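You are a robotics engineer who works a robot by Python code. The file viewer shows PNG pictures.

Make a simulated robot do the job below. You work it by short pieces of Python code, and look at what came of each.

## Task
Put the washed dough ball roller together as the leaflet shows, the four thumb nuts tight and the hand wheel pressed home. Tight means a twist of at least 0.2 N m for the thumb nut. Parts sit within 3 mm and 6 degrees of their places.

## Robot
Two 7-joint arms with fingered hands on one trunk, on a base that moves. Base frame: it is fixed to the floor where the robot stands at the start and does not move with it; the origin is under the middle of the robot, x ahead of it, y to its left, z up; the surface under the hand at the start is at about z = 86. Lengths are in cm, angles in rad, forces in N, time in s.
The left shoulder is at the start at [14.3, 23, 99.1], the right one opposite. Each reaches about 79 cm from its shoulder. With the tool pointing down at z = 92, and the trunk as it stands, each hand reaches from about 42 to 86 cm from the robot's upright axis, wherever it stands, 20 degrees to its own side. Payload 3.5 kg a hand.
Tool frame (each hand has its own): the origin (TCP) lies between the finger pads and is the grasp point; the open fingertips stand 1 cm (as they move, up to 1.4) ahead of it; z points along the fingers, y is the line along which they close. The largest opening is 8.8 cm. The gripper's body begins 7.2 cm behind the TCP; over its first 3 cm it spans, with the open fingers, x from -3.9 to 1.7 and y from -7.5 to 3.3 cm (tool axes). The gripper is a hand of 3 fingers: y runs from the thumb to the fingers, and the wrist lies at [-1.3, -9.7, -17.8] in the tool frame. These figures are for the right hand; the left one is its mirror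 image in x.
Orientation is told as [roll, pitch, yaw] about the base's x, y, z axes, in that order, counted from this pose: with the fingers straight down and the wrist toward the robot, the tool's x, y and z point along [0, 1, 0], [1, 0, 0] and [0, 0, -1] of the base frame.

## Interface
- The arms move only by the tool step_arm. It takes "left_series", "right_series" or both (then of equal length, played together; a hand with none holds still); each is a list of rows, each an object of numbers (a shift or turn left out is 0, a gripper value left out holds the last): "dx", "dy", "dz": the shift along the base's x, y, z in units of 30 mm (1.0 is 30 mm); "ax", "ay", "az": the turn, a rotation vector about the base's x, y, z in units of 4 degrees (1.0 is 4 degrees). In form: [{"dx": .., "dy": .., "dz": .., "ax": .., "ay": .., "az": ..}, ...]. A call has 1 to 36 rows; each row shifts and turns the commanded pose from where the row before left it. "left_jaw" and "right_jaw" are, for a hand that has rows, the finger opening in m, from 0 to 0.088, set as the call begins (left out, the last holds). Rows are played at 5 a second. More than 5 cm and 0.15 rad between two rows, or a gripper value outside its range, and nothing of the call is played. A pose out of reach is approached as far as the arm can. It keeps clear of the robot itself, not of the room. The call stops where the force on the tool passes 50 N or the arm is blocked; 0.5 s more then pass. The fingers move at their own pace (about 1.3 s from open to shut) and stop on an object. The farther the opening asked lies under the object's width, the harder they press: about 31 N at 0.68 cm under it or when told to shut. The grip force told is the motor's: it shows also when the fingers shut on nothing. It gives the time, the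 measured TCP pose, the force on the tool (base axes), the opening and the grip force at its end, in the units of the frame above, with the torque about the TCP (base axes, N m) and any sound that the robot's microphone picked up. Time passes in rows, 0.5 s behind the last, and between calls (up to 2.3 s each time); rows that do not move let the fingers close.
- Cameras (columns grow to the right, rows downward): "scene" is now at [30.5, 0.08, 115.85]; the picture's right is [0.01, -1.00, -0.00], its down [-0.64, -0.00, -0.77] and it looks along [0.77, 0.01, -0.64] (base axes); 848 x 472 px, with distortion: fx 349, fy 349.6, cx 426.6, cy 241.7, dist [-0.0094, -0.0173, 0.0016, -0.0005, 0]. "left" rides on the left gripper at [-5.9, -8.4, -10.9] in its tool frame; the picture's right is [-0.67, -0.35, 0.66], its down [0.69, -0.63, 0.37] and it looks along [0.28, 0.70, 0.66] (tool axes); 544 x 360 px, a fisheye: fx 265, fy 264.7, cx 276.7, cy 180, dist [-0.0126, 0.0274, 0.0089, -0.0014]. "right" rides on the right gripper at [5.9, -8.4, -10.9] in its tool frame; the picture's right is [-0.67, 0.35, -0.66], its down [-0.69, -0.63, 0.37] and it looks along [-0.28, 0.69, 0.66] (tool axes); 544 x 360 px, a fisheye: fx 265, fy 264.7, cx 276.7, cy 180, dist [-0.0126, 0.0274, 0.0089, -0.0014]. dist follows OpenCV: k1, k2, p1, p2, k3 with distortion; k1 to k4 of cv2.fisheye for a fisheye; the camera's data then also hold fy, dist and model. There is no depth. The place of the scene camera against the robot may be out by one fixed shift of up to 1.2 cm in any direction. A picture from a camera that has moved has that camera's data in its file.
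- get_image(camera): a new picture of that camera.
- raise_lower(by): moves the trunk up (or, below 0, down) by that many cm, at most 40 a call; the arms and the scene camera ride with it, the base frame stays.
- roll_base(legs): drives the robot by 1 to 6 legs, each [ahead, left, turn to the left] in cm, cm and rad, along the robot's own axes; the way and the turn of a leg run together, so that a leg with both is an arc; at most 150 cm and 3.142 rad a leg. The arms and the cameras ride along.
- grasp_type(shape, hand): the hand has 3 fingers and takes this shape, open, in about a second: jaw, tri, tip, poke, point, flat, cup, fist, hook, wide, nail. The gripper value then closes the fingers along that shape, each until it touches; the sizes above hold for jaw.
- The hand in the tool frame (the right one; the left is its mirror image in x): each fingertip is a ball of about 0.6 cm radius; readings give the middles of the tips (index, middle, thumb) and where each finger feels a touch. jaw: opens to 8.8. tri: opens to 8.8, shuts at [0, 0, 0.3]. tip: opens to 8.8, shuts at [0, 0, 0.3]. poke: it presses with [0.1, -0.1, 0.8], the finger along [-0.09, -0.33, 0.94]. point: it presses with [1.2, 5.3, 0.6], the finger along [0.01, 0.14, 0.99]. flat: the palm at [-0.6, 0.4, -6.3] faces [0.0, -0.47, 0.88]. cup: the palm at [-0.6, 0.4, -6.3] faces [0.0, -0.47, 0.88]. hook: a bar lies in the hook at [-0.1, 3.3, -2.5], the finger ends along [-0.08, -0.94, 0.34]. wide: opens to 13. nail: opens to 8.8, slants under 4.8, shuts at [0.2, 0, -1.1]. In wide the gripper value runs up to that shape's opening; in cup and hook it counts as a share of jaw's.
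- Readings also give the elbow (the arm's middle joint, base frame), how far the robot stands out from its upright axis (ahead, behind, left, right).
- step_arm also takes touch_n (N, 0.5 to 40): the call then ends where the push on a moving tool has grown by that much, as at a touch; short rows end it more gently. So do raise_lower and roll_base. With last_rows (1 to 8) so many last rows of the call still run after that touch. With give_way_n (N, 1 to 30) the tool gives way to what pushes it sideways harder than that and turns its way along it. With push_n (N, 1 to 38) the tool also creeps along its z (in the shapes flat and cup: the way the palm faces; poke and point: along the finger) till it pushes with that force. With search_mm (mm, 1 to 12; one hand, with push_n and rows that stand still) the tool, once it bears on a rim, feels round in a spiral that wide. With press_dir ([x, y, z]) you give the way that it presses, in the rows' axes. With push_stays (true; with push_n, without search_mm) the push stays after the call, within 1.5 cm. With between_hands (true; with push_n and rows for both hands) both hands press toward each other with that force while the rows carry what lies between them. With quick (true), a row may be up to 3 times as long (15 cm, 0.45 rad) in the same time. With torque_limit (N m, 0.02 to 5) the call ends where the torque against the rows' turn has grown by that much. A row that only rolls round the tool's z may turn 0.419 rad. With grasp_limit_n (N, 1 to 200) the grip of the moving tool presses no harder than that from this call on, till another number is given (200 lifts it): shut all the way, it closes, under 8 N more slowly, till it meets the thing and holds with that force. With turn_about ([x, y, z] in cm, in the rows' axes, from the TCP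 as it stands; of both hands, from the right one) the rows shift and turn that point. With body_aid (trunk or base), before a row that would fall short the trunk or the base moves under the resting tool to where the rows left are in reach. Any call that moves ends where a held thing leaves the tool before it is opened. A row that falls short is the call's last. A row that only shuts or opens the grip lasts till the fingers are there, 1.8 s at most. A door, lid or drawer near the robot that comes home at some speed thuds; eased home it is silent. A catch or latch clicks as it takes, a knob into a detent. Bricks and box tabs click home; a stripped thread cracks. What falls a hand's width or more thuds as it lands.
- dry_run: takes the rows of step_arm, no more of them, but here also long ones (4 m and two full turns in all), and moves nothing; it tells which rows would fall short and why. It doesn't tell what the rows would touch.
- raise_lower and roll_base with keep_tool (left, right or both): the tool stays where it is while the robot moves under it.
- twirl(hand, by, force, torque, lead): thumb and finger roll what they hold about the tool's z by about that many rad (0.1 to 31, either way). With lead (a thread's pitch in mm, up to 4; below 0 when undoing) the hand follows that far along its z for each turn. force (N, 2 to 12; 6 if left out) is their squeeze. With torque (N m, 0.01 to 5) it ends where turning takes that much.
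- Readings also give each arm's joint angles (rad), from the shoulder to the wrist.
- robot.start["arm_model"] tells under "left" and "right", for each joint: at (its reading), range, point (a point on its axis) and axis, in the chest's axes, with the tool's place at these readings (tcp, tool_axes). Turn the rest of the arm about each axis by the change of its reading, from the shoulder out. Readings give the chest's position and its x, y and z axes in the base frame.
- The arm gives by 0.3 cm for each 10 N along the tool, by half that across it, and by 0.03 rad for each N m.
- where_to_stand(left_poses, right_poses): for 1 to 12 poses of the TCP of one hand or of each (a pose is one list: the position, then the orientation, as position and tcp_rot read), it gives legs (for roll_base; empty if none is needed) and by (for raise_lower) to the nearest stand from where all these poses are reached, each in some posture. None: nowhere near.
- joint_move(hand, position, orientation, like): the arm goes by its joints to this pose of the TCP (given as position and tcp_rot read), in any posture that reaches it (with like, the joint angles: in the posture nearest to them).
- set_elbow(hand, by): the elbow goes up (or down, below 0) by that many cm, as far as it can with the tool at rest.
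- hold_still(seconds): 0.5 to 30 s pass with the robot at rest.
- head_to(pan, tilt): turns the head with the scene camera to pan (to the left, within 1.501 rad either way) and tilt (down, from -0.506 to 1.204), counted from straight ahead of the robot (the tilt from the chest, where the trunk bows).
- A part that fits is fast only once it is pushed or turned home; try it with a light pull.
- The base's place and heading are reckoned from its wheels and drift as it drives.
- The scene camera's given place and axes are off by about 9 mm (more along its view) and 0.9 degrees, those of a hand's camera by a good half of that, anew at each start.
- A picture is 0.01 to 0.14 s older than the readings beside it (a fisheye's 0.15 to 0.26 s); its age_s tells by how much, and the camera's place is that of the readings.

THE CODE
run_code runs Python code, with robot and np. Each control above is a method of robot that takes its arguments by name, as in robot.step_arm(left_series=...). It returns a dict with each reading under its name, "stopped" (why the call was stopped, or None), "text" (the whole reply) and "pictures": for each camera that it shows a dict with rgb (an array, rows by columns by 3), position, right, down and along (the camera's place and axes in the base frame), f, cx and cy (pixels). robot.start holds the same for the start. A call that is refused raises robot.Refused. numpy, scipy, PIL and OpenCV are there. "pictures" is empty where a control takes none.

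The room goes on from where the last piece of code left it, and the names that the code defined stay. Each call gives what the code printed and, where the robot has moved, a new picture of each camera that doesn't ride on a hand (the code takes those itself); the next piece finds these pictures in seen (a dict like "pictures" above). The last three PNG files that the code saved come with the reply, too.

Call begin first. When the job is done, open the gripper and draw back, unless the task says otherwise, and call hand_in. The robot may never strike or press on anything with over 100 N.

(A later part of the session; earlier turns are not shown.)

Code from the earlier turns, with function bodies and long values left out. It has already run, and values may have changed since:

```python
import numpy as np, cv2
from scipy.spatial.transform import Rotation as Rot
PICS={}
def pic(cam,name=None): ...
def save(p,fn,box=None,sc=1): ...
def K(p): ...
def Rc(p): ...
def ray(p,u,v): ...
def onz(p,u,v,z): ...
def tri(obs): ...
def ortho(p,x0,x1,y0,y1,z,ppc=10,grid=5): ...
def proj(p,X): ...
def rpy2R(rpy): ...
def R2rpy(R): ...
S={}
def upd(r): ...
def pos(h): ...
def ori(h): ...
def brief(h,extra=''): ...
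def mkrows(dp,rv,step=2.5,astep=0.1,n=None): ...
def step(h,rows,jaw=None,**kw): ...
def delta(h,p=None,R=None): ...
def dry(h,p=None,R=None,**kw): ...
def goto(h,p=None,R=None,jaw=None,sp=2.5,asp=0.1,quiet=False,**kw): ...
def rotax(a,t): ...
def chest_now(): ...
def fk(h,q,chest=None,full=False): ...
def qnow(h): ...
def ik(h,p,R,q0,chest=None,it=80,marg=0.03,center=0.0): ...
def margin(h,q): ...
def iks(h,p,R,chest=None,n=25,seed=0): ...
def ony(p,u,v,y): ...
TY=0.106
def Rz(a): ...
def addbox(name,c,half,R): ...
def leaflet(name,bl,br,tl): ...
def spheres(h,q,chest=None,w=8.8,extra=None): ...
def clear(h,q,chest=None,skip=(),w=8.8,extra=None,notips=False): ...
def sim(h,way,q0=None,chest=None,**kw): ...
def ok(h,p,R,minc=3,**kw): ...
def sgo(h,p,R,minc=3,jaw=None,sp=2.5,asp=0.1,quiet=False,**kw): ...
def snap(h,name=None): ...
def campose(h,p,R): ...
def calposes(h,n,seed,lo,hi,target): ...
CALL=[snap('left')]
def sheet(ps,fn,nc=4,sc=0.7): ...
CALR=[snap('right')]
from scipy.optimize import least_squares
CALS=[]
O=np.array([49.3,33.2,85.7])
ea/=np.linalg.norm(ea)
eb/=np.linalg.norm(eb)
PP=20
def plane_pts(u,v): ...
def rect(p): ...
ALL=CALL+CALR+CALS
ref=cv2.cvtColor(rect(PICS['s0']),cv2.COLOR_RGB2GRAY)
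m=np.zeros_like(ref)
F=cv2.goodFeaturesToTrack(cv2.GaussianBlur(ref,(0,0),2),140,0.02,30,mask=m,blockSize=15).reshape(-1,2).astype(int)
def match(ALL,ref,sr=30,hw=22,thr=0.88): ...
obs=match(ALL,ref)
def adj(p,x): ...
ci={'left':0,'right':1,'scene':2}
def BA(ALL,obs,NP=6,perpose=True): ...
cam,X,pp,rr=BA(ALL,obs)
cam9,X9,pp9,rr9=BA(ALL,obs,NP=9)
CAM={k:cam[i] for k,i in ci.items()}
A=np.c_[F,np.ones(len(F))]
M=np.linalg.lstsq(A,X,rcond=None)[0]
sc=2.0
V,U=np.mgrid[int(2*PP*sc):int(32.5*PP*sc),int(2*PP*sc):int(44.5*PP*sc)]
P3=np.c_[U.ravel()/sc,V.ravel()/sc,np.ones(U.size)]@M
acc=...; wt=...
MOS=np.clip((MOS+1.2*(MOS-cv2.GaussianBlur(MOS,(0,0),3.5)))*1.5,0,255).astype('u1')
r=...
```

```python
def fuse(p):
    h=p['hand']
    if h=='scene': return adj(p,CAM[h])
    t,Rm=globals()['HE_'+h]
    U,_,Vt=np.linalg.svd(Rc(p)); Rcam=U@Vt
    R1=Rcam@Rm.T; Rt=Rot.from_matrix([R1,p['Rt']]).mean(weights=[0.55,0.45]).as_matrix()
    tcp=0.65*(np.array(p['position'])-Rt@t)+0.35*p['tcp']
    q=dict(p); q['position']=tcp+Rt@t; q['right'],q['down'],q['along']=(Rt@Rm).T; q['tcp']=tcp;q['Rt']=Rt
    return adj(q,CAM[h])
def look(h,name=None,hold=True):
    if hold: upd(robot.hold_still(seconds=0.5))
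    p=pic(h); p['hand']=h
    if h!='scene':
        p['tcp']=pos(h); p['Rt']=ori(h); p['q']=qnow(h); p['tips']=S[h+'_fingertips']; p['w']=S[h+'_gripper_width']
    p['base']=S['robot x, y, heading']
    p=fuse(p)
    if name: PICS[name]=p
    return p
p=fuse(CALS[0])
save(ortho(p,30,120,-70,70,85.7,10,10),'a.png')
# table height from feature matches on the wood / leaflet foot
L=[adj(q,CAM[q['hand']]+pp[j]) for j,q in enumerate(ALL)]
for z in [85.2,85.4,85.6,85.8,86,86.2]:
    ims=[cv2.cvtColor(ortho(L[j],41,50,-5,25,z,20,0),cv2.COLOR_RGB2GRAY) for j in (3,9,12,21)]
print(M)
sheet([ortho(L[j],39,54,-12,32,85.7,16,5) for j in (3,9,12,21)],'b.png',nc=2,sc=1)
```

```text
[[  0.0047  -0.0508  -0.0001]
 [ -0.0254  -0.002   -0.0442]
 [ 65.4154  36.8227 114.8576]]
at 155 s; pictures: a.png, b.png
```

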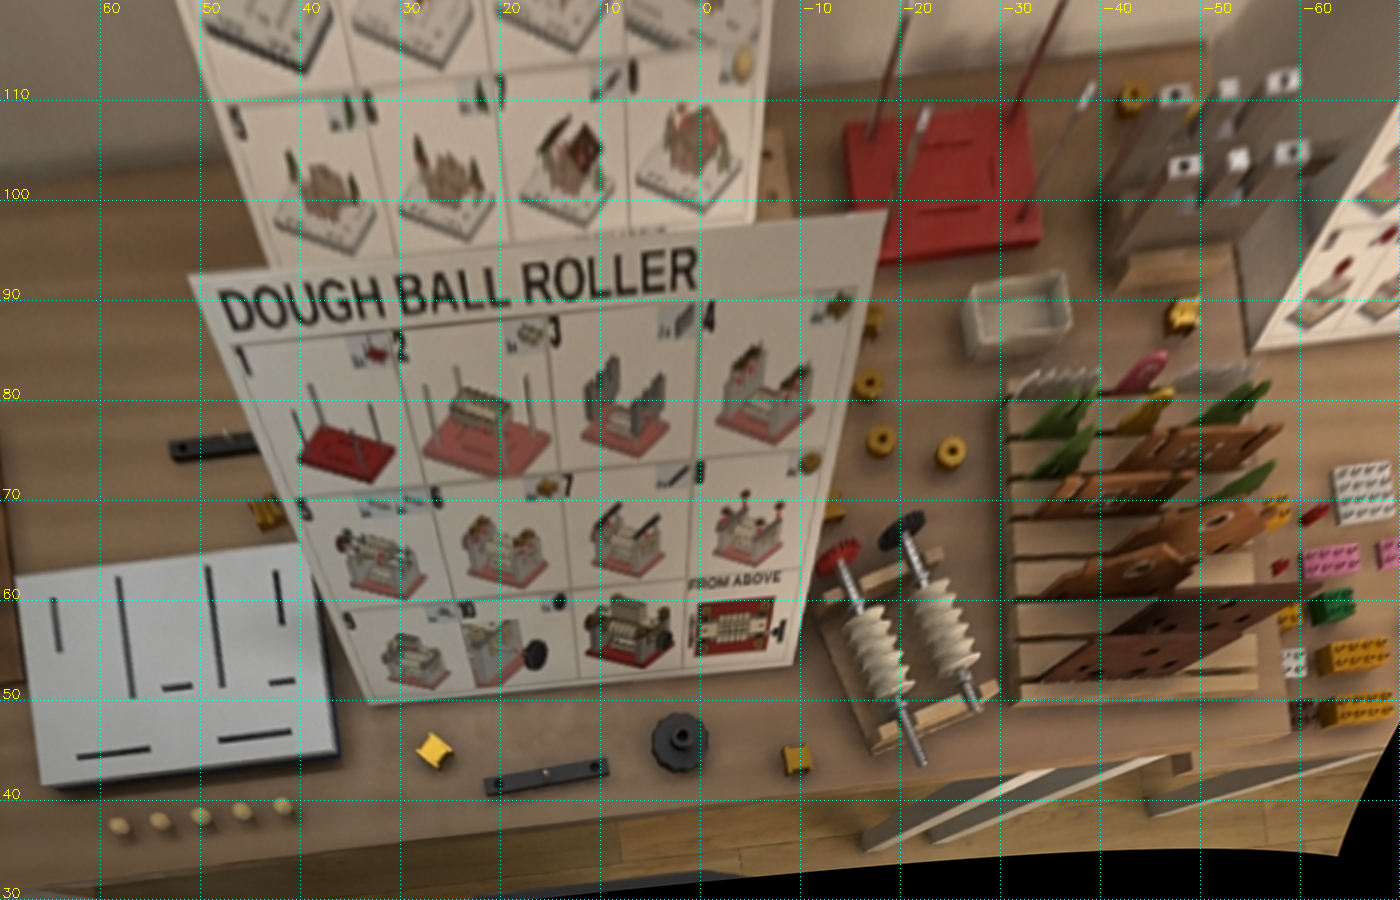

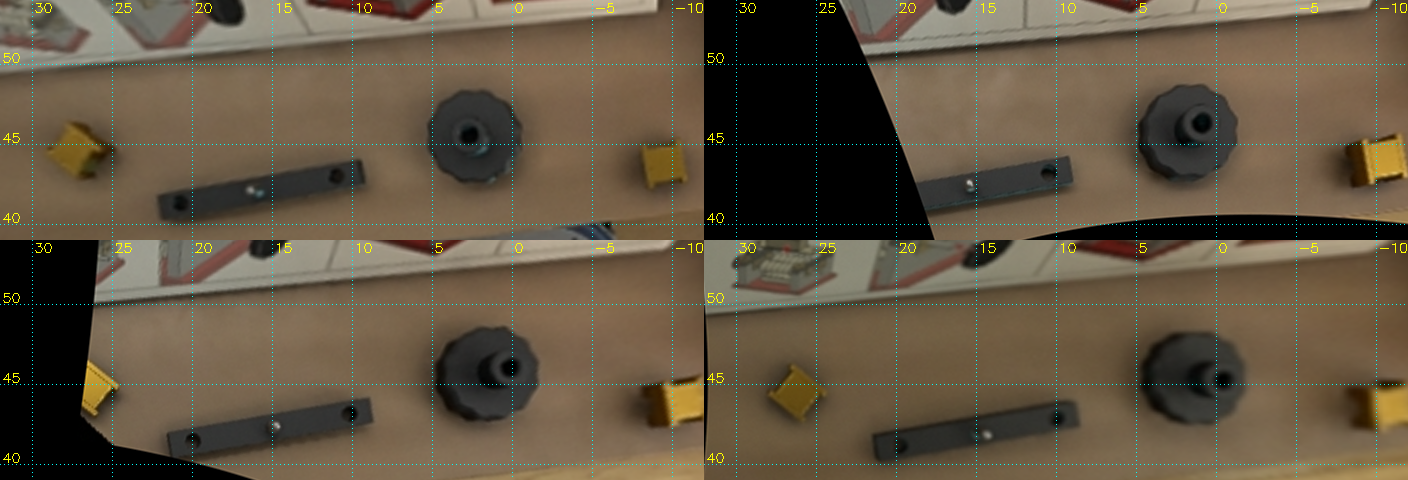

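```python
r=upd(robot.roll_base(legs=[[0,-22,0],[3,0,0]])); print(S['robot x, y, heading'],r['stopped'],S['stands out']); brief('right'); brief('left')
upd(robot.head_to(pan=-0.1,tilt=0.85))
p=look('scene','h3'); save(p,'a.png',box=(250,60,700,440),sc=3.2)
for q in iks('right',[75,-25,112],[0,0,0.1],n=30): print(q.round(2),margin('right',q).min().round(2),fk('right',q,full=True)[2][3].round(0))
print(qnow('right'))
```

```text
[19.03, -13.22, 0.103] None [46.7, 26.1, 58.9, 59.5]
 right p [57.72, -43.62, 129.28] r [-0.01, 0.004, -0.001] F [0.8, 0.4, -0.1] T [0.04, 0.01, -0.03] w 8.79 g 0.2 stop: None
 left p [55.77, 20.3, 127.94] r [0.004, 0.002, 0.0] F [0.8, 0.7, -0.3] T [-0.01, 0.03, 0.0] w 8.77 g 0.0 stop: None
[ 1.6   1.02 -1.68  1.74 -2.38  1.11 -2.12] 0.48 [ 51. -50. 139.]
[ 0.75  0.4  -0.26  1.72  1.05 -2.09  1.21] 0.77 [ 47. -42. 114.]
[ 1.67  1.01 -1.78  1.74  1.36 -1.05  1.64] 0.77 [ 51. -49. 141.]
[ 0.72 -0.02  0.14  1.71  2.28  2.17  2.43] 0.38 [ 44. -31. 111.]
[ 1.59   2.005 -1.206  2.358 -1.986  1.445 -2.646]
at 160 s; pictures: scene, a.png
```

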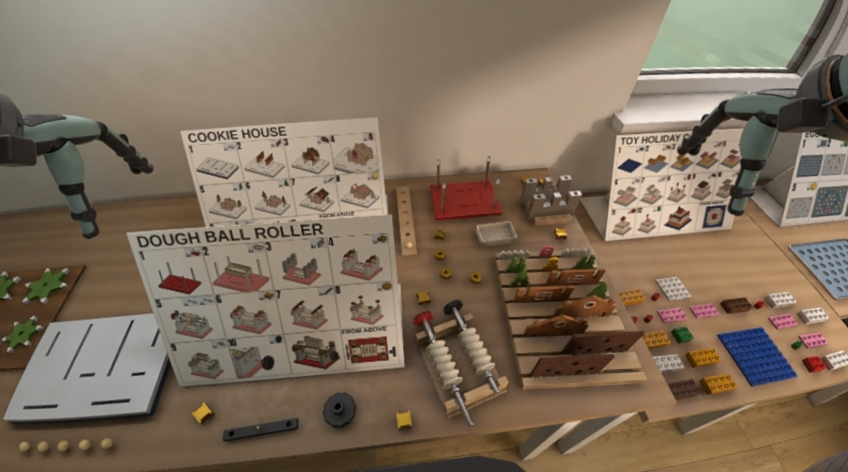

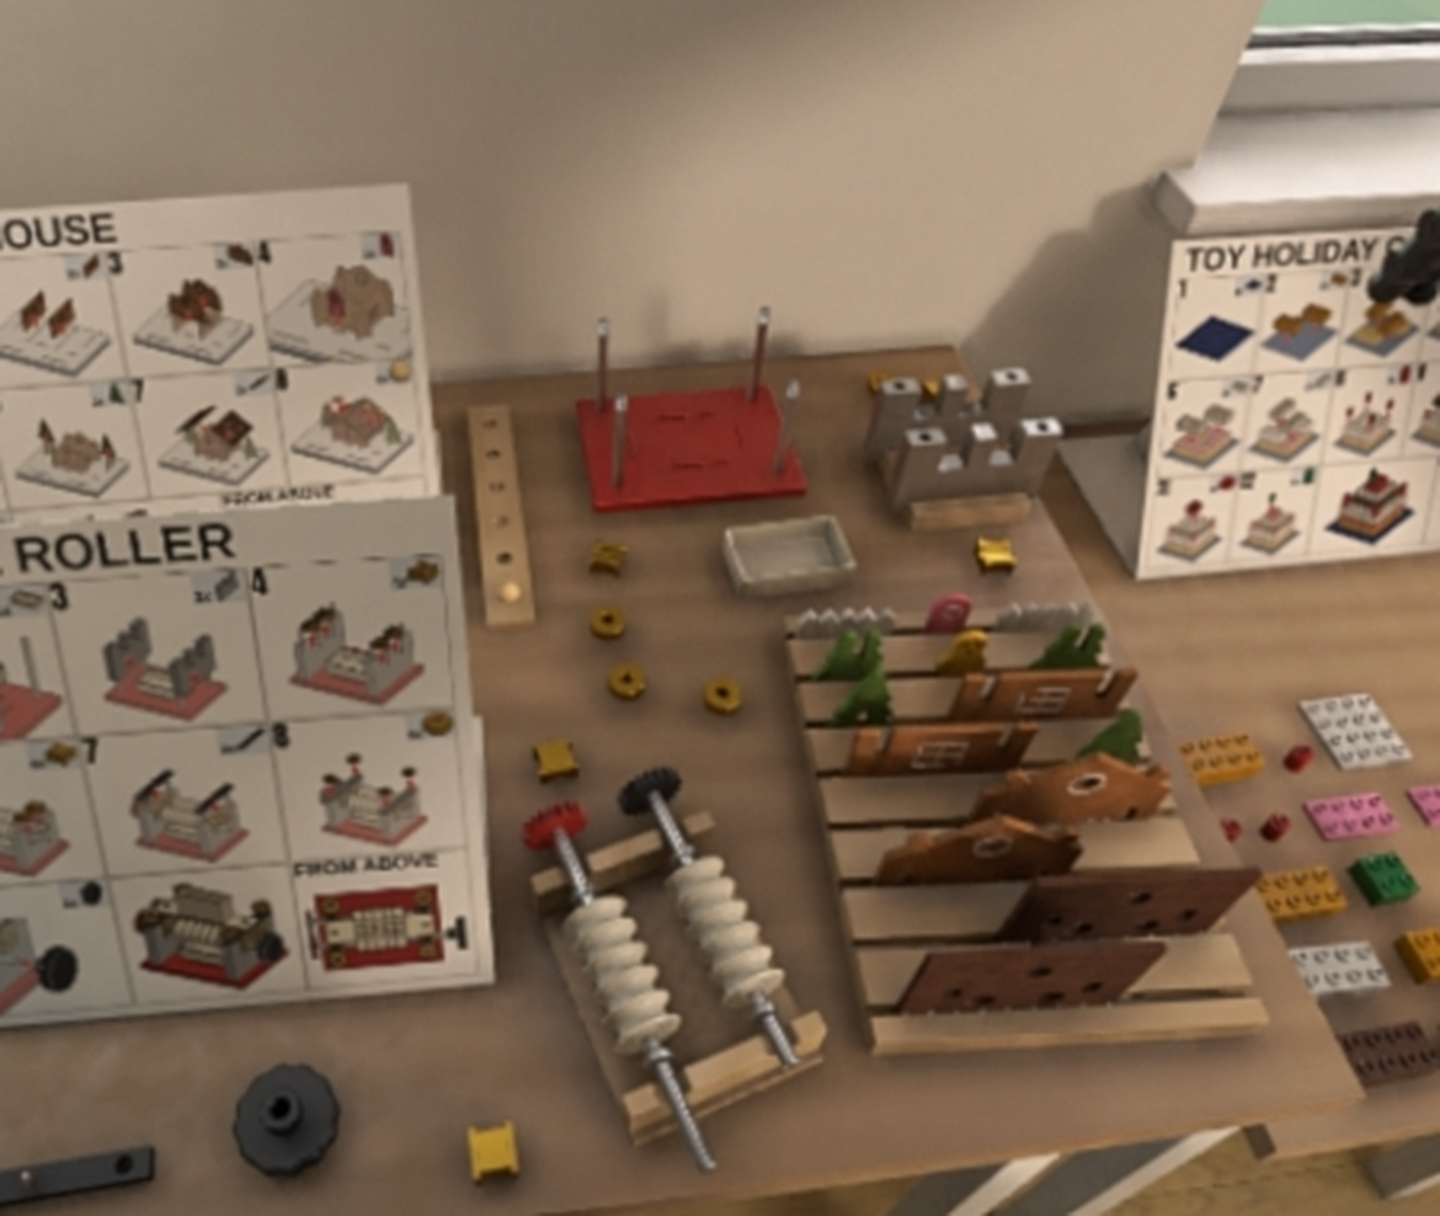

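```python
TT=np.array([[7.5,8.3,97.93,0.379],[13.5,5.1,104.99,0.271],[19.5,2.25,111.7,0.179],[25.5,0.36,117.76,0.109],[33.5,-1.9,126.19,0.040],[39.4,-2.6,131.9,0.016],[43.5,-2.9,136.07,0.0036]])
def chest_at(x,y,hd,tr):
    cx,cz,b=[np.interp(tr,TT[:,0],TT[:,i]) for i in (1,2,3)]
    return np.array([x,y,0])+Rz(hd)@[cx,0,cz], Rz(hd)@Rot.from_euler('y',b).as_matrix()
def yawrange(h,P,q0,ch,y0,tilt=0):
    Rf=lambda y: Rz(y)@rpy2R([0,tilt,0])
    q,e=ik(h,P,Rf(y0),q0,ch,center=0.5,it=60)
    if e>0.15: return None
    out=[]
    for s in (-1,1):
        qq=q.copy();y=y0
        while abs(y-y0)<3.3:
            q2,e=ik(h,P,Rf(y+s*0.15),qq,ch,it=15)
            if e>0.15: break
            y+=s*0.15;qq=q2
        out.append(round(y,2))
    return out
qA=[1.6,1.02,-1.68,1.74,-2.38,1.11,-2.12];qB=[1.67,1.01,-1.78,1.74,1.36,-1.05,1.64]
for (x,y,hd) in [(20,-13,0.1),(21,-12,0.6),(21,-12,1.0),(22,-22,1.0),(22,-22,1.4)]:
  for tr in (13.5,19.5,25.5):
    ch=chest_at(x,y,hd,tr)
    print((x,y,hd,tr),[ (yawrange('right',P,qA,ch,0.1),yawrange('right',P,qB,ch,0.1)) for P in ([106,-23,98],[97,-23,98],[85,-21,98])])
```

```text
(20, -13, 0.1, 13.5) [(None, None), ([-0.65, 0.1], [-0.65, 0.7]), ([-1.85, 0.55], [-1.4, 2.05])]
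(20, -13, 0.1, 19.5) [(None, None), ([-0.35, 0.1], [-0.35, 0.4]), ([-1.55, 0.55], [-1.55, 1.75])]
(20, -13, 0.1, 25.5) [(None, None), (None, None), ([-1.4, 0.55], [-1.4, 1.6])]
(21, -12, 0.6, 13.5) [([-1.1, 0.1], [-1.1, 0.85]), ([-2.0, 0.25], [-1.7, 1.75]), ([-3.35, 0.55], [-1.1, 1.6])]
(21, -12, 0.6, 19.5) [([-0.8, 0.1], [-0.8, 0.7]), ([-1.7, 0.4], [-1.7, 1.6]), ([-3.35, 0.55], [-1.25, 2.2])]
(21, -12, 0.6, 25.5) [([-0.65, 0.1], [-0.65, 0.4]), ([-1.55, 0.4], [-1.55, 1.45]), ([-3.35, 0.7], [-1.25, 2.5])]
(21, -12, 1.0, 13.5) [(None, [-1.55, 0.85]), ([-2.3, 0.1], [-1.85, 1.6]), (None, None)]
(21, -12, 1.0, 19.5) [([-1.4, 0.1], [-1.4, 0.55]), ([-2.45, 0.25], [-1.55, 1.45]), (None, None)]
(21, -12, 1.0, 25.5) [([-1.25, 0.1], [-1.25, 1.0]), ([-2.3, 0.4], [-1.85, 1.0]), ([-3.35, 0.55], [-1.7, 2.05])]
(22, -22, 1.0, 13.5) [([-1.55, 0.1], [-1.55, 1.3]), ([-2.3, 0.4], [-1.1, 1.75]), ([-1.25, 0.55], [-1.25, 2.05])]
(22, -22, 1.0, 19.5) [([-1.4, 0.25], [-1.4, 1.3]), ([-2.45, 0.4], [-1.4, 1.45]), ([-3.35, 0.7], [-1.25, 2.2])]
(22, -22, 1.0, 25.5) [([-1.25, 0.25], [-1.25, 1.15]), ([-2.15, 0.55], [-1.55, 1.15]), ([-3.35, 0.85], [-0.8, 1.9])]
(22, -22, 1.4, 13.5) [(None, [-1.55, 1.0]), (None, None), (None, None)]
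(22, -22, 1.4, 19.5) [([-1.55, 0.1], [-1.55, 1.15]), (None, None), (None, None)]
(22, -22, 1.4, 25.5) [([-1.55, 0.25], [-1.55, 1.15]), ([-2.75, 2.35], [-1.85, 2.35]), (None, None)]
at 160 s; pictures: none, as the robot has not moved
```

```python
sgo('left',[50,28,138],[0,0,0.1])
P=[64,-30,130]
q,e=ik('right',P,[0,0,0.3],qB,center=0.5); print(q.round(2),e)
r=upd(robot.joint_move(hand='right',position=P,orientation=[0,0,0.3],like=q.tolist())); brief('right'); print(qnow('right'),S['right_elbow'])
r=upd(robot.raise_lower(by=-14)); brief('right'); brief('left'); print(S['trunk travel left (down, up)'],S['chest position'])
```

```text
left p [50.14, 28.03, 138.04] r [0.0, 0.005, 0.096] F [-0.7, 0.0, 0.8] T [0.01, 0.0, -0.02] w 8.77 g 0.0 stop: None
   >> left joints allow a turn about the tool's z of: [0.873, -1.047]
[ 1.74  1.48 -1.31  2.12  1.92 -1.42  1.32] 6.665771101123715e-14
 right p [64.08, -29.96, 129.98] r [0.0, 0.0, 0.299] F [0.1, 0.0, -0.4] T [0.0, 0.02, -0.03] w 8.8 g 0.0 stop: None
[ 1.752  1.494 -1.318  2.142  1.922 -1.422  1.33 ] [40.59, -58.88, 145.04]
 right p [63.92, -29.88, 116.08] r [0.0, 0.0, 0.299] F [0.7, -0.3, -0.5] T [-0.04, -0.01, -0.01] w 8.8 g 0.1 stop: None
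 left p [49.96, 28.03, 124.03] r [0.002, 0.003, 0.096] F [-0.6, -0.8, 0.0] T [0.05, 0.03, -0.02] w 8.77 g 0.1 stop: None
[-25.4, 20.0] [19.28, -12.77, 117.89]
at 168 s; pictures: scene
```

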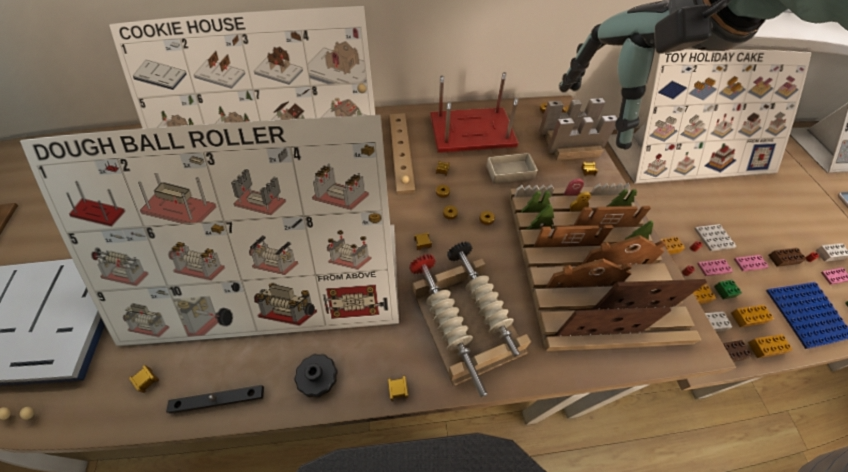

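```python
def viewpose(h,T,yaw,off=(4,2,9),pitch=0,roll=0):
    R=Rz(yaw)@rpy2R([roll,pitch,0]); o=np.array(off,float)*[1 if h=='right' else -1,1,1]
    return np.array(T,float)-R@o,R
V=[]
for T,yaw,off in [([56,-18,90],0.4,(3,2,12)),([62,-16,90],0.1,(4,2,12)),([58,-17,90],1.2,(4,2,13)),([70,-14,88],0.8,(4,2,14))]:
    P,R=viewpose('right',T,yaw,off); print(P.round(1),ok('right',P,R))
```

```text
[ 55.3 -21.5 102. ] (False, ((-3.0, 'rack', 'fore'), np.float64(1.9), np.float64(0.03)), 'right hand would fall short: row 6, 7, 8 (row 6: joint 4 at its end (1 is at the shoulder); short by 0.9 cm and 0.0 rad; another posture of the arm reaches the last pose; with body_aid the robot looks for a place from which the rows are in reach)')
[ 60.4 -20.2 102. ] (True, ((8.6, 'rollers', 'tip'), np.float64(0.0), np.float64(0.11)), 'every row is in reach')
[ 61.  -20.3 103. ] (True, ((6.1, 'rack', 'tip'), np.float64(0.0), np.float64(0.24)), 'every row is in reach')
[ 71.5 -18.2 102. ] (True, ((7.6, 'rack', 'tip'), np.float64(0.0), np.float64(0.3)), 'every row is in reach')
at 168 s; pictures: scene
```

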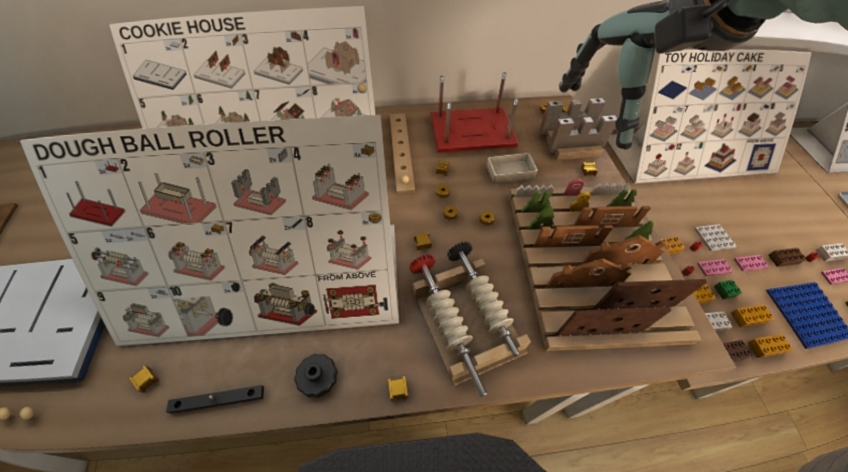

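```python
def vv(p,T,fov,size=600,gain=None,up=(0,0,1)):
    o=np.array(p['position']);a=np.array(T,float)-o;d=np.linalg.norm(a);a/=d
    r=np.cross(a,up)
    if np.linalg.norm(r)<0.05: r=np.cross(a,[1,0,0])
    r/=np.linalg.norm(r);dn=np.cross(a,r);f=size*d/fov
    Vv,Uu=np.mgrid[0:size,0:size];c=(size-1)/2
    D=a+np.outer((Uu.ravel()-c)/f,r)+np.outer((Vv.ravel()-c)/f,dn)
    uv=proj(p,o+D*10).astype('f4')
    im=cv2.remap(p['rgb'],uv[:,0].reshape(size,size),uv[:,1].reshape(size,size),cv2.INTER_LANCZOS4)
    if gain is None: gain=min(2.2,235/max(1,np.percentile(im,99)))
    im=np.clip(im*float(gain),0,255).astype('u1')
    return dict(rgb=im,position=o,right=r,down=dn,along=a,f=f,fy=f,cx=c,cy=c,dist=np.zeros(5),model='radial')
V=[]
for T,yaw,off in [([62,-16,90],0.1,(4,2,11)),([56,-17,90],1.2,(4,2,12)),([69,-14,88],0.9,(4,2,10))]:
    P,R=viewpose('right',T,yaw,off); sgo('right',P,R,quiet=True); V.append(look('right'))
VR=V
sheet([vv(V[0],[58,-18,90],26,750),vv(V[1],[55,-18,90],26,750)],'a.png',2,1)
sheet([vv(V[0],[68,-12,86.5],7,500),vv(V[1],[68,-12,86.5],7,500),vv(V[2],[68,-12,86.5],7,500)],'b.png',3,1)
```

```text
at 176 s; pictures: scene, a.png, b.png
```

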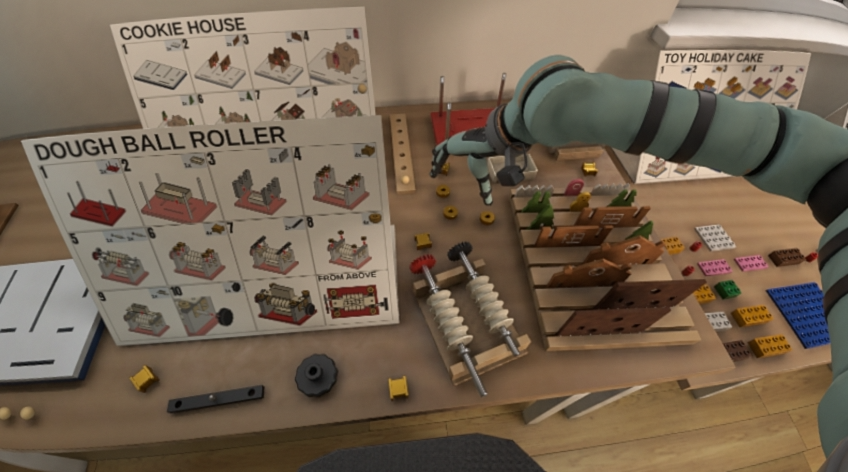

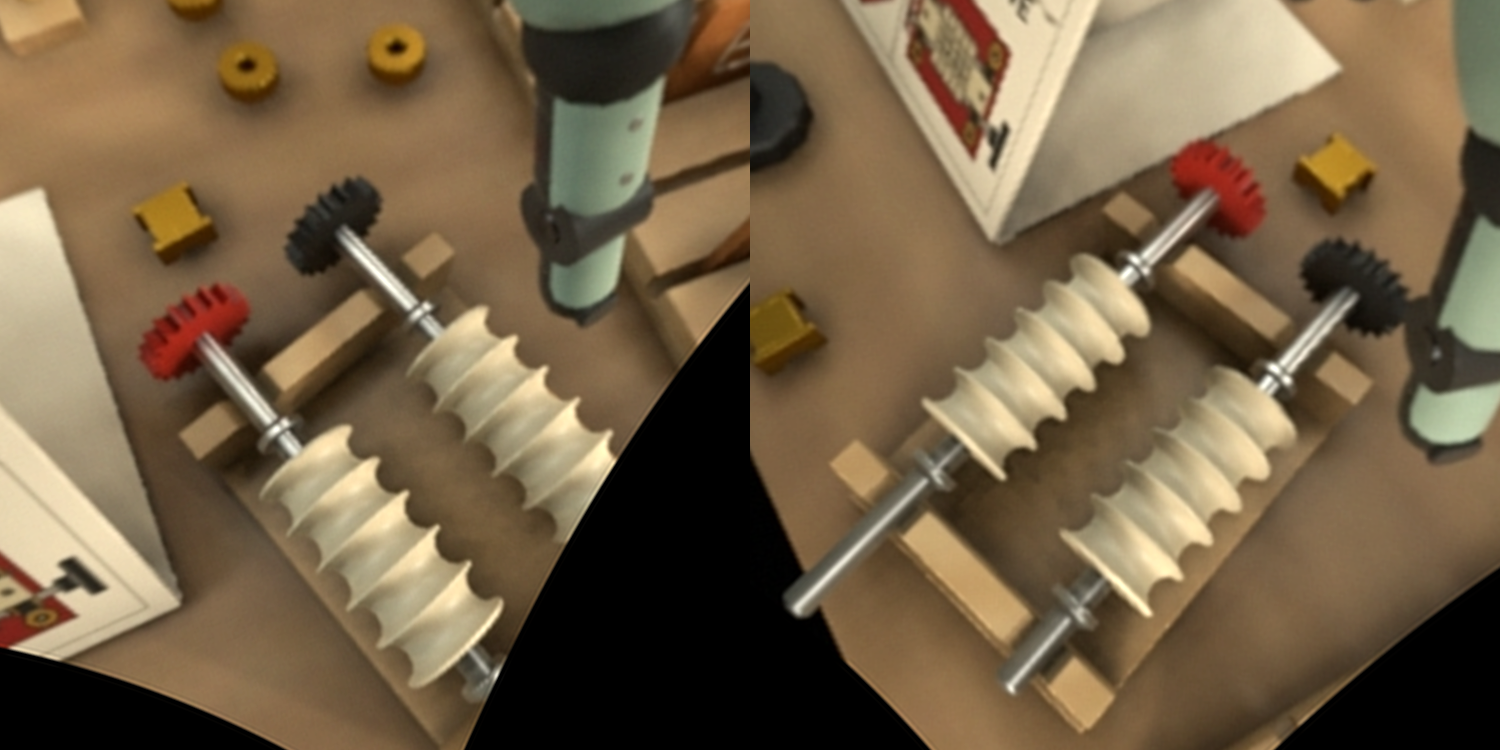

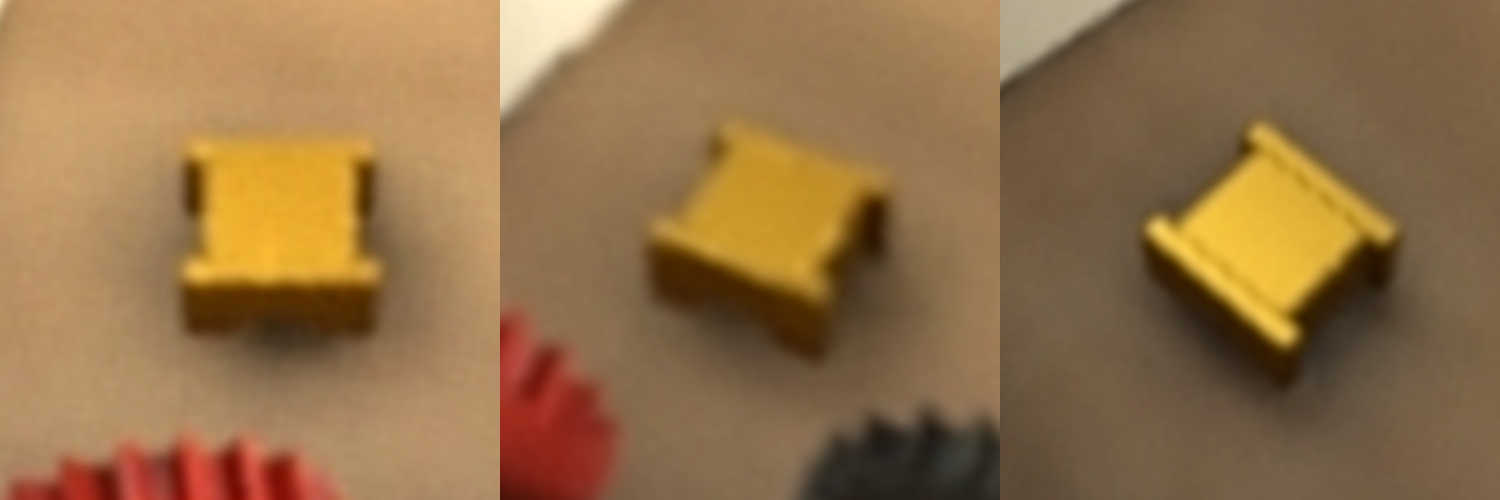

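```python
from scipy.ndimage import map_coordinates
def Box(x0,x1,y0,y1,z0,z1,**k): return dict(t='b',lo=np.array([min(x0,x1),min(y0,y1),min(z0,z1)],float),hi=np.array([max(x0,x1),max(y0,y1),max(z0,z1)],float),**k)
def Cyl(a,b,r,**k): return dict(t='c',a=np.array(a,float),b=np.array(b,float),r=r,**k)
def inside(prims,P):
    m=np.zeros(len(P),bool)
    for q in prims:
        if q['t']=='b': i=((P>q['lo'])&(P<q['hi'])).all(1)
        else:
            ax=q['b']-q['a'];L=np.linalg.norm(ax);ax=ax/L;t=(P-q['a'])@ax
            i=(t>0)&(t<L)&(np.linalg.norm(P-q['a']-np.outer(t,ax),axis=1)<q['r'])
        m=(m&~i) if q.get('neg') else (m|i)
    return m
def samples(prims,cpos,ns=None,ds=0.22):
    P=[];T=[];A=[];B=[];SIL=[];nn=[];k=0
    def cnt(L):
        nonlocal k
        n=ns[k] if ns is not None else max(2,int(L/ds)); k+=1; nn.append(n); return n
    for q in prims:
        if q.get('occ'): continue
        if q['t']=='b':
            for a in range(3):
                b,c=(a+1)%3,(a+2)%3; n=cnt(q['hi'][a]-q['lo'][a]); t=(np.arange(n)+.5)/n
                for vb in (q['lo'][b],q['hi'][b]):
                    for vc in (q['lo'][c],q['hi'][c]):
                        p=np.zeros((n,3));p[:,a]=q['lo'][a]+t*(q['hi'][a]-q['lo'][a]);p[:,b]=vb;p[:,c]=vc
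                        P.append(p);I=np.eye(3);T.append(np.tile(I[a],(n,1)));A.append(np.tile(I[b],(n,1)));B.append(np.tile(I[c],(n,1)));SIL.append(np.zeros(n,bool))
        else:
            ax=q['b']-q['a'];L=np.linalg.norm(ax);ax=ax/L;e1=np.cross(ax,[0.3,0.5,0.81]);e1/=np.linalg.norm(e1);e2=np.cross(ax,e1)
            n=cnt(max(2*np.pi*q['r'],12*ds));th=np.arange(n)*2*np.pi/n;rad=np.outer(np.cos(th),e1)+np.outer(np.sin(th),e2)
            for j,c in enumerate((q['a'],q['b'])):
                if j in q.get('nocap',()): continue
                P.append(c+q['r']*rad);T.append(np.cross(ax,rad));A.append(rad);B.append(np.tile(ax,(n,1)));SIL.append(np.zeros(n,bool))
            if not q.get('neg') and not q.get('nosil'):
                v=cpos-q['a'];v=v-ax*(v@ax);d=np.linalg.norm(v);v/=d;w=np.cross(ax,v);cs=min(0.99,q['r']/d)
                n=cnt(L);t=(np.arange(n)+.5)/n
                for s in (1,-1):
                    rd=cs*v+s*np.sqrt(1-cs*cs)*w
                    P.append(q['a']+np.outer(t*L,ax)+q['r']*rd);T.append(np.tile(ax,(n,1)));A.append(np.tile(rd,(n,1)));B.append(np.tile(ax,(n,1)));SIL.append(np.ones(n,bool))
    return np.vstack(P),np.vstack(T),np.vstack(A),np.vstack(B),np.concatenate(SIL),nn
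def visible(prims,cpos,ds=0.22):
    P,T,A,B,SIL,nn=samples(prims,cpos,None,ds);e=0.02
    I=np.array([inside(prims,P+e*(sa*A+sb*B)) for sa,sb in((1,1),(1,-1),(-1,-1),(-1,1))]);c=I.sum(0)
    good=np.where(SIL,c==2,(c==1)|(c==3))
    out=sum((~I[i])[:,None]*(sa*A+sb*B) for i,(sa,sb) in enumerate(((1,1),(1,-1),(-1,-1),(-1,1))))
    idx=np.where(good)[0];Q=P[idx]+0.012*out[idx];D=cpos-Q;D/=np.linalg.norm(D,axis=1)[:,None]
    ts=np.r_[np.arange(0.06,3,0.08),np.arange(3,14,0.2)]
    hit=inside(prims,(Q[:,None]+D[:,None]*ts[None,:,None]).reshape(-1,3)).reshape(len(idx),-1).any(1)
    return idx[~hit],nn
def handmask(p):
    if 'mask' in p: return p['mask']
    m=np.ones(p['rgb'].shape[:2],bool); m[:3]=m[-3:]=False;m[:,:3]=m[:,-3:]=False
    if p.get('hand') in('left','right'):
        im=cv2.GaussianBlur(p['rgb'],(0,0),1).astype(float); g=(im[...,1]>im[...,0]*1.06+2)
        mm=cv2.dilate(g.astype('u1'),np.ones((7,7)))
        sg=np.array([1 if p['hand']=='right' else -1,1,1.])
        for i,tp in enumerate(np.array(p['tips'],float)):
            base=np.array([[0.6,4.0,-4.5],[-1.1,4.0,-4.5],[-0.3,-3.6,-4.5]][i])*sg
            if i<2: base[1]=2.0+0.25*tp[1]
            else: base[1]=-2.6+0.25*tp[1]
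            for t in np.linspace(0,1,10):
                X=p['tcp']+p['Rt']@(tp*(1-t)+base*t); uv=proj(p,X)[0]
                cv2.circle(mm,(int(round(uv[0])),int(round(uv[1]))),int((0.72+0.5*t)*p['f']/np.linalg.norm(X-p['position']))+1,1,-1)
        m&=mm==0
    p['mask']=m; return m
def fit(model,x0,free,views,srs=(5,3,2,1.5),ds=0.22,prior=None,minG=2.0,verbose=True,shift=0):
    # model(x,view)->(prims,R,t)
    x=dict(x0); ims=[cv2.GaussianBlur(v['rgb'].astype('f4'),(0,0),0.5) for v in views]; sh=np.zeros((len(views),2))
    for sr in srs:
        data=[]
        for j,(v,im) in enumerate(zip(views,ims)):
            prims,R,t=model(x,v);cp=(v['position']-t)@R
            idx,nn=visible(prims,cp,ds);P,T=samples(prims,cp,nn)[:2];P=P[idx]@R.T+t;T=T[idx]@R.T
            uv=proj(v,P);tn=proj(v,P+0.05*T)-uv;ln=np.linalg.norm(tn,axis=1);tn/=np.maximum(ln,1e-9)[:,None];n=np.c_[-tn[:,1],tn[:,0]];uv=uv+sh[j]
            H,W=im.shape[:2];okm=(uv[:,0]>4)&(uv[:,0]<W-5)&(uv[:,1]>4)&(uv[:,1]<H-5)
            okm[okm]=handmask(v)[np.round(uv[okm,1]).astype(int),np.round(uv[okm,0]).astype(int)]
            s=np.arange(-sr-0.5,sr+0.51,0.25);prof=0
            for o in(-0.7,0,0.7):
                G=uv[:,None]+n[:,None]*s[None,:,None]+o*tn[:,None]
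                prof=prof+cv2.remap(im,G[...,0].astype('f4'),G[...,1].astype('f4'),cv2.INTER_CUBIC)/3
            g=np.linalg.norm(prof[:,4:]-prof[:,:-4],axis=2);s2=s[2:-2]
            pk=np.zeros_like(g,bool);pk[:,1:-1]=(g[:,1:-1]>=g[:,2:])&(g[:,1:-1]>g[:,:-2])
            sc=np.sqrt(g)*pk*np.exp(-0.5*(s2/(0.8*sr))**2);k=sc.argmax(1);ar=np.arange(len(k));okm&=(sc.max(1)>0)&(g[ar,k]>minG)
            k=np.clip(k,1,g.shape[1]-2);den=g[ar,k-1]-2*g[ar,k]+g[ar,k+1];off=s2[k]+0.25*np.clip(0.5*(g[ar,k-1]-g[ar,k+1])/np.where(np.abs(den)<1e-6,-1,den),-1,1)
            w=np.sqrt(np.minimum(g[ar,k],25)/25)
            data.append((idx[okm],nn,(uv+n*off[:,None])[okm],n[okm],w[okm]))
        def res(z):
            xx=dict(x);xx.update(zip(free,z[:len(free)]));out=[]
            for j,(v,(idx,nn,tg,n,w)) in enumerate(zip(views,data)):
                if len(idx)==0: continue
                prims,R,t=model(xx,v);P=samples(prims,(v['position']-t)@R,nn)[0][idx]@R.T+t
                d=z[len(free)+2*j:len(free)+2*j+2] if shift else 0
                out.append(((proj(v,P)+d-tg)*n).sum(1)*w)
            if shift: out.append(z[len(free):]/shift*1.0)
            for kk,sg in (prior or {}).items(): out.append([(xx[kk]-x0[kk])/sg])
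            return np.concatenate(out)
        z0=np.r_[[x[k] for k in free],sh.ravel() if shift else []]
        so=least_squares(res,z0,loss='cauchy',f_scale=max(0.35,sr/4),x_scale='jac',max_nfev=15)
        x.update(zip(free,map(float,so.x[:len(free)])))
        if shift: sh=so.x[len(free):].reshape(-1,2)
    r=res(so.x); x['_med']=float(np.median(np.abs(r)));x['_n']=len(r);x['_in']=float((np.abs(r)<0.5).mean())
    if verbose: print({k:round(x[k],3) for k in free},'med %.2f n %d in %.2f'%(x['_med'],x['_n'],x['_in']),sh.round(1).tolist() if shift else '')
    return x
def over(model,x,v,T,fov,size=500,col=(0,255,0),w=None,ds=0.12):
    if w is None: w=vv(v,T,fov,size)
    prims,R,t=model(x,v);cp=(v['position']-t)@R;idx,nn=visible(prims,cp,max(ds,fov/120));P=samples(prims,cp,nn)[0][idx]@R.T+t
    for u in proj(w,P):
        if np.isfinite(u).all() and abs(u).max()<5000: cv2.circle(w['rgb'],(int(round(u[0])),int(round(u[1]))),1,col,-1)
    return w
def poseof(x): return Rz(x['yaw'])@Rot.from_rotvec([x.get('rx',0),x.get('ry',0),0]).as_matrix(),np.array([x['x'],x['y'],x['z']])
# bearing: local x along the shaft, z up, origin at the bottom middle
def bear_prims(x):
    L,W,B,H,f=x['L']/2,x['W']/2,x['B']/2,x['H'],x['f']
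    zc=H if x['up'] else 0
    return [Box(-L,L,-B,B,0,H),Box(-L,-L+f,-W,W,0,H),Box(L-f,L,-W,W,0,H),Cyl([-L-.001,0,zc],[L+.001,0,zc],x['r'],neg=True)]
def m_bear(x,v): return (bear_prims(x),)+poseof(x)
w=[vv(VR[i],[68,-12,86.5],7,500) for i in range(3)]
c1=tri([(w[0],183,280),(w[1],147,243),(w[2],143,232)]);c2=tri([(w[0],382,280),(w[1],325,305),(w[2],286,348)]);c3=tri([(w[0],187,140),(w[1],228,118),(w[2],258,121)]);c4=tri([(w[0],186,331),(w[1],155,300)])
print(c1,c2,c3,c4,sep='\n')
cc=(c2[0]+c3[0])/2;d=c3[0]-c1[0]
xb=dict(x=cc[0],y=cc[1],z=cc[2]-1.3,yaw=np.arctan2(d[1],d[0]),L=2.4,W=2.6,B=2.0,H=1.3,f=0.3,r=0.5,up=0)
xb=fit(m_bear,xb,['x','y','z','yaw','L','W','B','H','f'],VR,srs=(3,2,1.5,1.5),ds=0.12,shift=1)
sheet([over(m_bear,xb,v,cc,6) for v in VR],'a.png',3,1)
```

```text
(array([ 66.6621, -11.3787,  87.4458]), [array([-2.4,  1.9]), array([ 4.2, -2.4]), array([-1.7,  1.1])])
(array([ 67.2462, -13.9452,  87.5691]), [array([-3.4, -0.8]), array([ 2.3, -2.2]), array([-0.7,  4.4])])
(array([ 68.8619, -10.902 ,  87.6703]), [array([ 0. , -3.5]), array([-0. ,  3.1]), array([-1.2, -0.2])])
(array([ 66.636 , -11.4275,  86.2423]), [array([-0.1,  0.6]), array([ 0.4, -0.5])])
{'x': 68.151, 'y': -12.325, 'z': 86.026, 'yaw': 0.232, 'L': 2.347, 'W': 2.66, 'B': 2.049, 'H': 1.392, 'f': 0.316} med 0.13 n 671 in 0.86 [[0.3, 0.5], [0.2, -0.3], [-0.1, 0.1]]
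at 176 s; pictures: a.png
```

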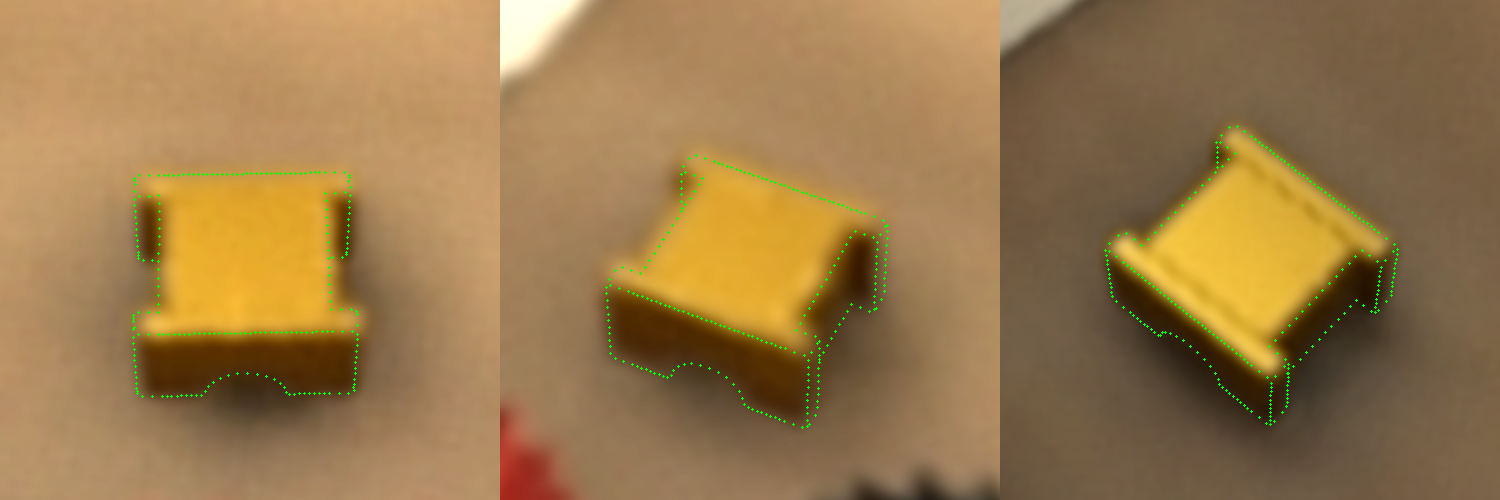

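```python
sgo('right',[70,-30,112],[0,0,0.3])
upd(robot.head_to(pan=0,tilt=1.2))
p=look('scene','col')
a=ortho(p,15,55,-45,20,93,12,5); b=ortho(p,15,55,-45,20,86,12,5)
bx,by,bh=S['robot x, y, heading']
for im in (a,b):
    for rad in (17,19,21): cv2.circle(im,(int((20-by)*12),int((55-bx)*12)),rad*12,(255,0,0),1)
sheet([a,b],'a.png',2,1)
```

```text
right p [70.05, -29.93, 112.0] r [0.002, -0.001, 0.3] F [-0.7, 1.0, -0.4] T [0.0, 0.01, -0.01] w 8.8 g 0.0 stop: None
   >> right joints allow a turn about the tool's z of: [1.92, -1.571]
at 180 s; pictures: scene, a.png
```

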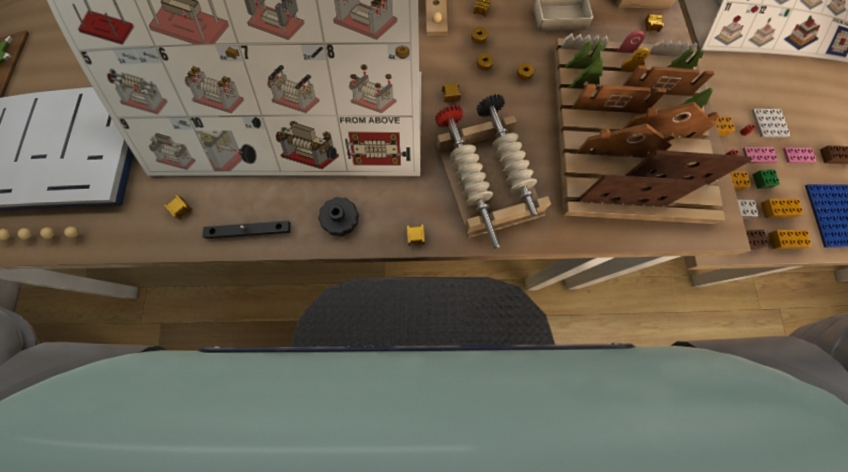

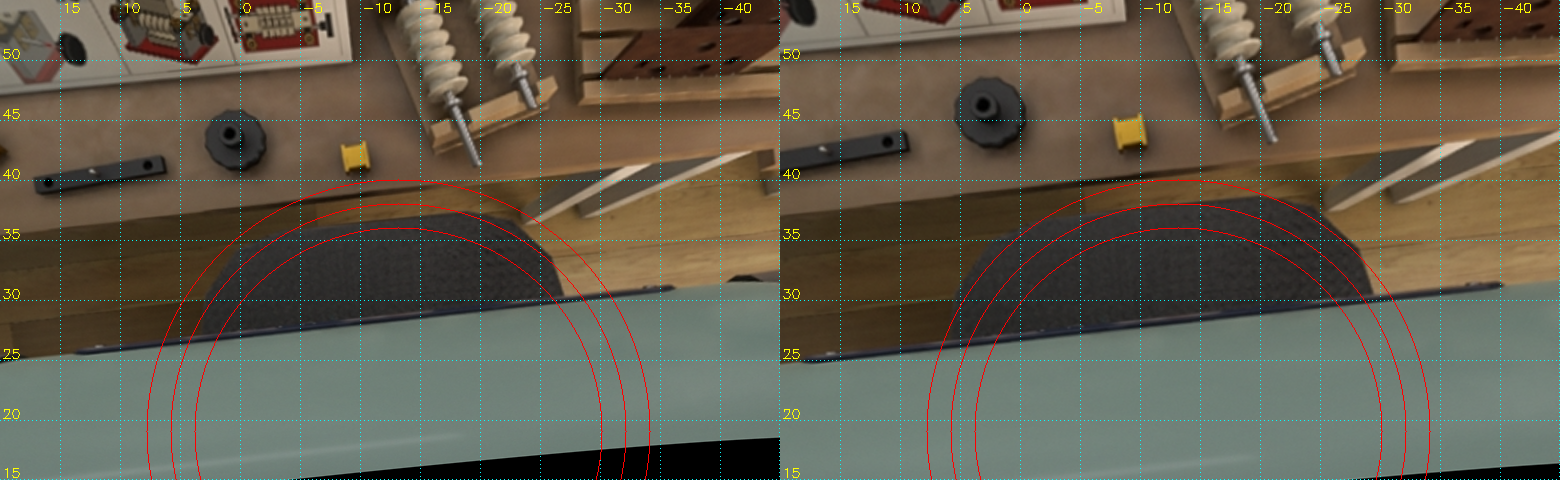

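```python
p=adj(PICS['hD'],CAM['scene'])
for uv in [(805,402),(852,398),(287,468)]: print('leg',onz(p,uv[0]/1.5,uv[1]/1.5,0).round(0))
POLY=np.array([[17.5,9.8],[12.8,14],[9.5,15.3],[0,16.5],[-15,16.5]]);POLY=np.vstack([POLY,POLY*[1,-1]])
def standx(y,hd,m=2.6):
    a=hd-TY; s=(POLY@[np.cos(a),-np.sin(a)]).max()
    return 39.8-np.tan(TY)*y-(s+m)/np.cos(TY)
def quality(h,P,R,q0,ch):
    q,e=ik(h,P,R,q0,ch,center=0.5,it=50)
    if e>0.15: return None
    return round(q[3],2),round(margin(h,q).min(),2),clear(h,q,ch,skip=('base','plates','table'))[0]
for y,hd in [(-14,0.7),(-25,0.7),(-14,1.0),(-25,1.0),(-25,1.3),(-35,1.3),(-25,1.67),(-35,1.67)]:
  for tr in (16,22):
    x=standx(y,hd);ch=chest_at(x,y,hd,tr)
    print((round(x,1),y,hd,tr),*[quality('right',P,[0,0,yw],qB,ch) for P,yw in (([103,-16,94],1.67),([103,-30,100],1.67),([101,-16,108],1.67),([107,-17,98],0.1),([99,-23,96],0.1))])
```

```text
leg [ 53. -51.   0.]
leg [ 54. -66.   0.]
leg [ 34. 104.   0.]
(np.float64(18.6), -14, 0.7, 16) None None None (np.float64(0.69), np.float64(0.66), -3.0) (np.float64(1.4), np.float64(0.83), 5.6)
(np.float64(18.6), -14, 0.7, 22) None None None (np.float64(0.34), np.float64(0.3), -3.0) (np.float64(1.29), np.float64(0.98), 5.6)
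(np.float64(19.7), -25, 0.7, 16) None None None (np.float64(0.5), np.float64(0.47), -3.0) (np.float64(1.39), np.float64(1.05), 5.6)
(np.float64(19.7), -25, 0.7, 22) None None None None (np.float64(1.26), np.float64(1.06), 5.6)
(np.float64(19.6), -14, 1.0, 16) None None None (np.float64(1.08), np.float64(0.67), -3.0) (np.float64(1.57), np.float64(0.32), 5.6)
(np.float64(19.6), -14, 1.0, 22) None None None (np.float64(1.01), np.float64(0.82), -3.0) (np.float64(1.53), np.float64(0.48), 5.6)
(np.float64(20.8), -25, 1.0, 16) None None None (np.float64(1.09), np.float64(0.86), -3.0) (np.float64(1.64), np.float64(0.51), 4.8)
(np.float64(20.8), -25, 1.0, 22) None None None (np.float64(0.99), np.float64(0.95), -3.0) (np.float64(1.58), np.float64(0.66), 5.6)
(np.float64(22.0), -25, 1.3, 16) None None None (np.float64(1.26), np.float64(0.37), -3.0) (np.float64(1.72), np.float64(0.06), 5.6)
(np.float64(22.0), -25, 1.3, 22) None None None (np.float64(1.24), np.float64(0.51), -3.0) (np.float64(1.72), np.float64(0.23), 5.6)
(np.float64(23.1), -35, 1.3, 16) None (np.float64(0.42), np.float64(0.06), 2.0) None (np.float64(1.23), np.float64(0.56), -3.0) (np.float64(1.75), np.float64(0.24), 4.2)
(np.float64(23.1), -35, 1.3, 22) None None None (np.float64(1.17), np.float64(0.71), -3.0) (np.float64(1.71), np.float64(0.4), 5.6)
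(np.float64(23.3), -25, 1.67, 16) None None None (np.float64(1.13), np.float64(0.03), -3.0) (np.float64(1.62), np.float64(0.21), 5.6)
(np.float64(23.3), -25, 1.67, 22) (np.float64(0.24), np.float64(0.21), 0.5) None None (np.float64(1.26), np.float64(0.38), -3.0) (np.float64(1.65), np.float64(0.05), 5.6)
(np.float64(24.3), -35, 1.67, 16) (np.float64(0.2), np.float64(0.16), 0.6) None None (np.float64(1.23), np.float64(0.13), -3.0) None
(np.float64(24.3), -35, 1.67, 22) (np.float64(0.22), np.float64(0.14), 0.5) None (np.float64(0.66), np.float64(0.18), 2.5) (np.float64(1.27), np.float64(0.28), -3.0) (np.float64(1.76), np.float64(0.14), 5.6)
at 180 s; pictures: none, as the robot has not moved
```

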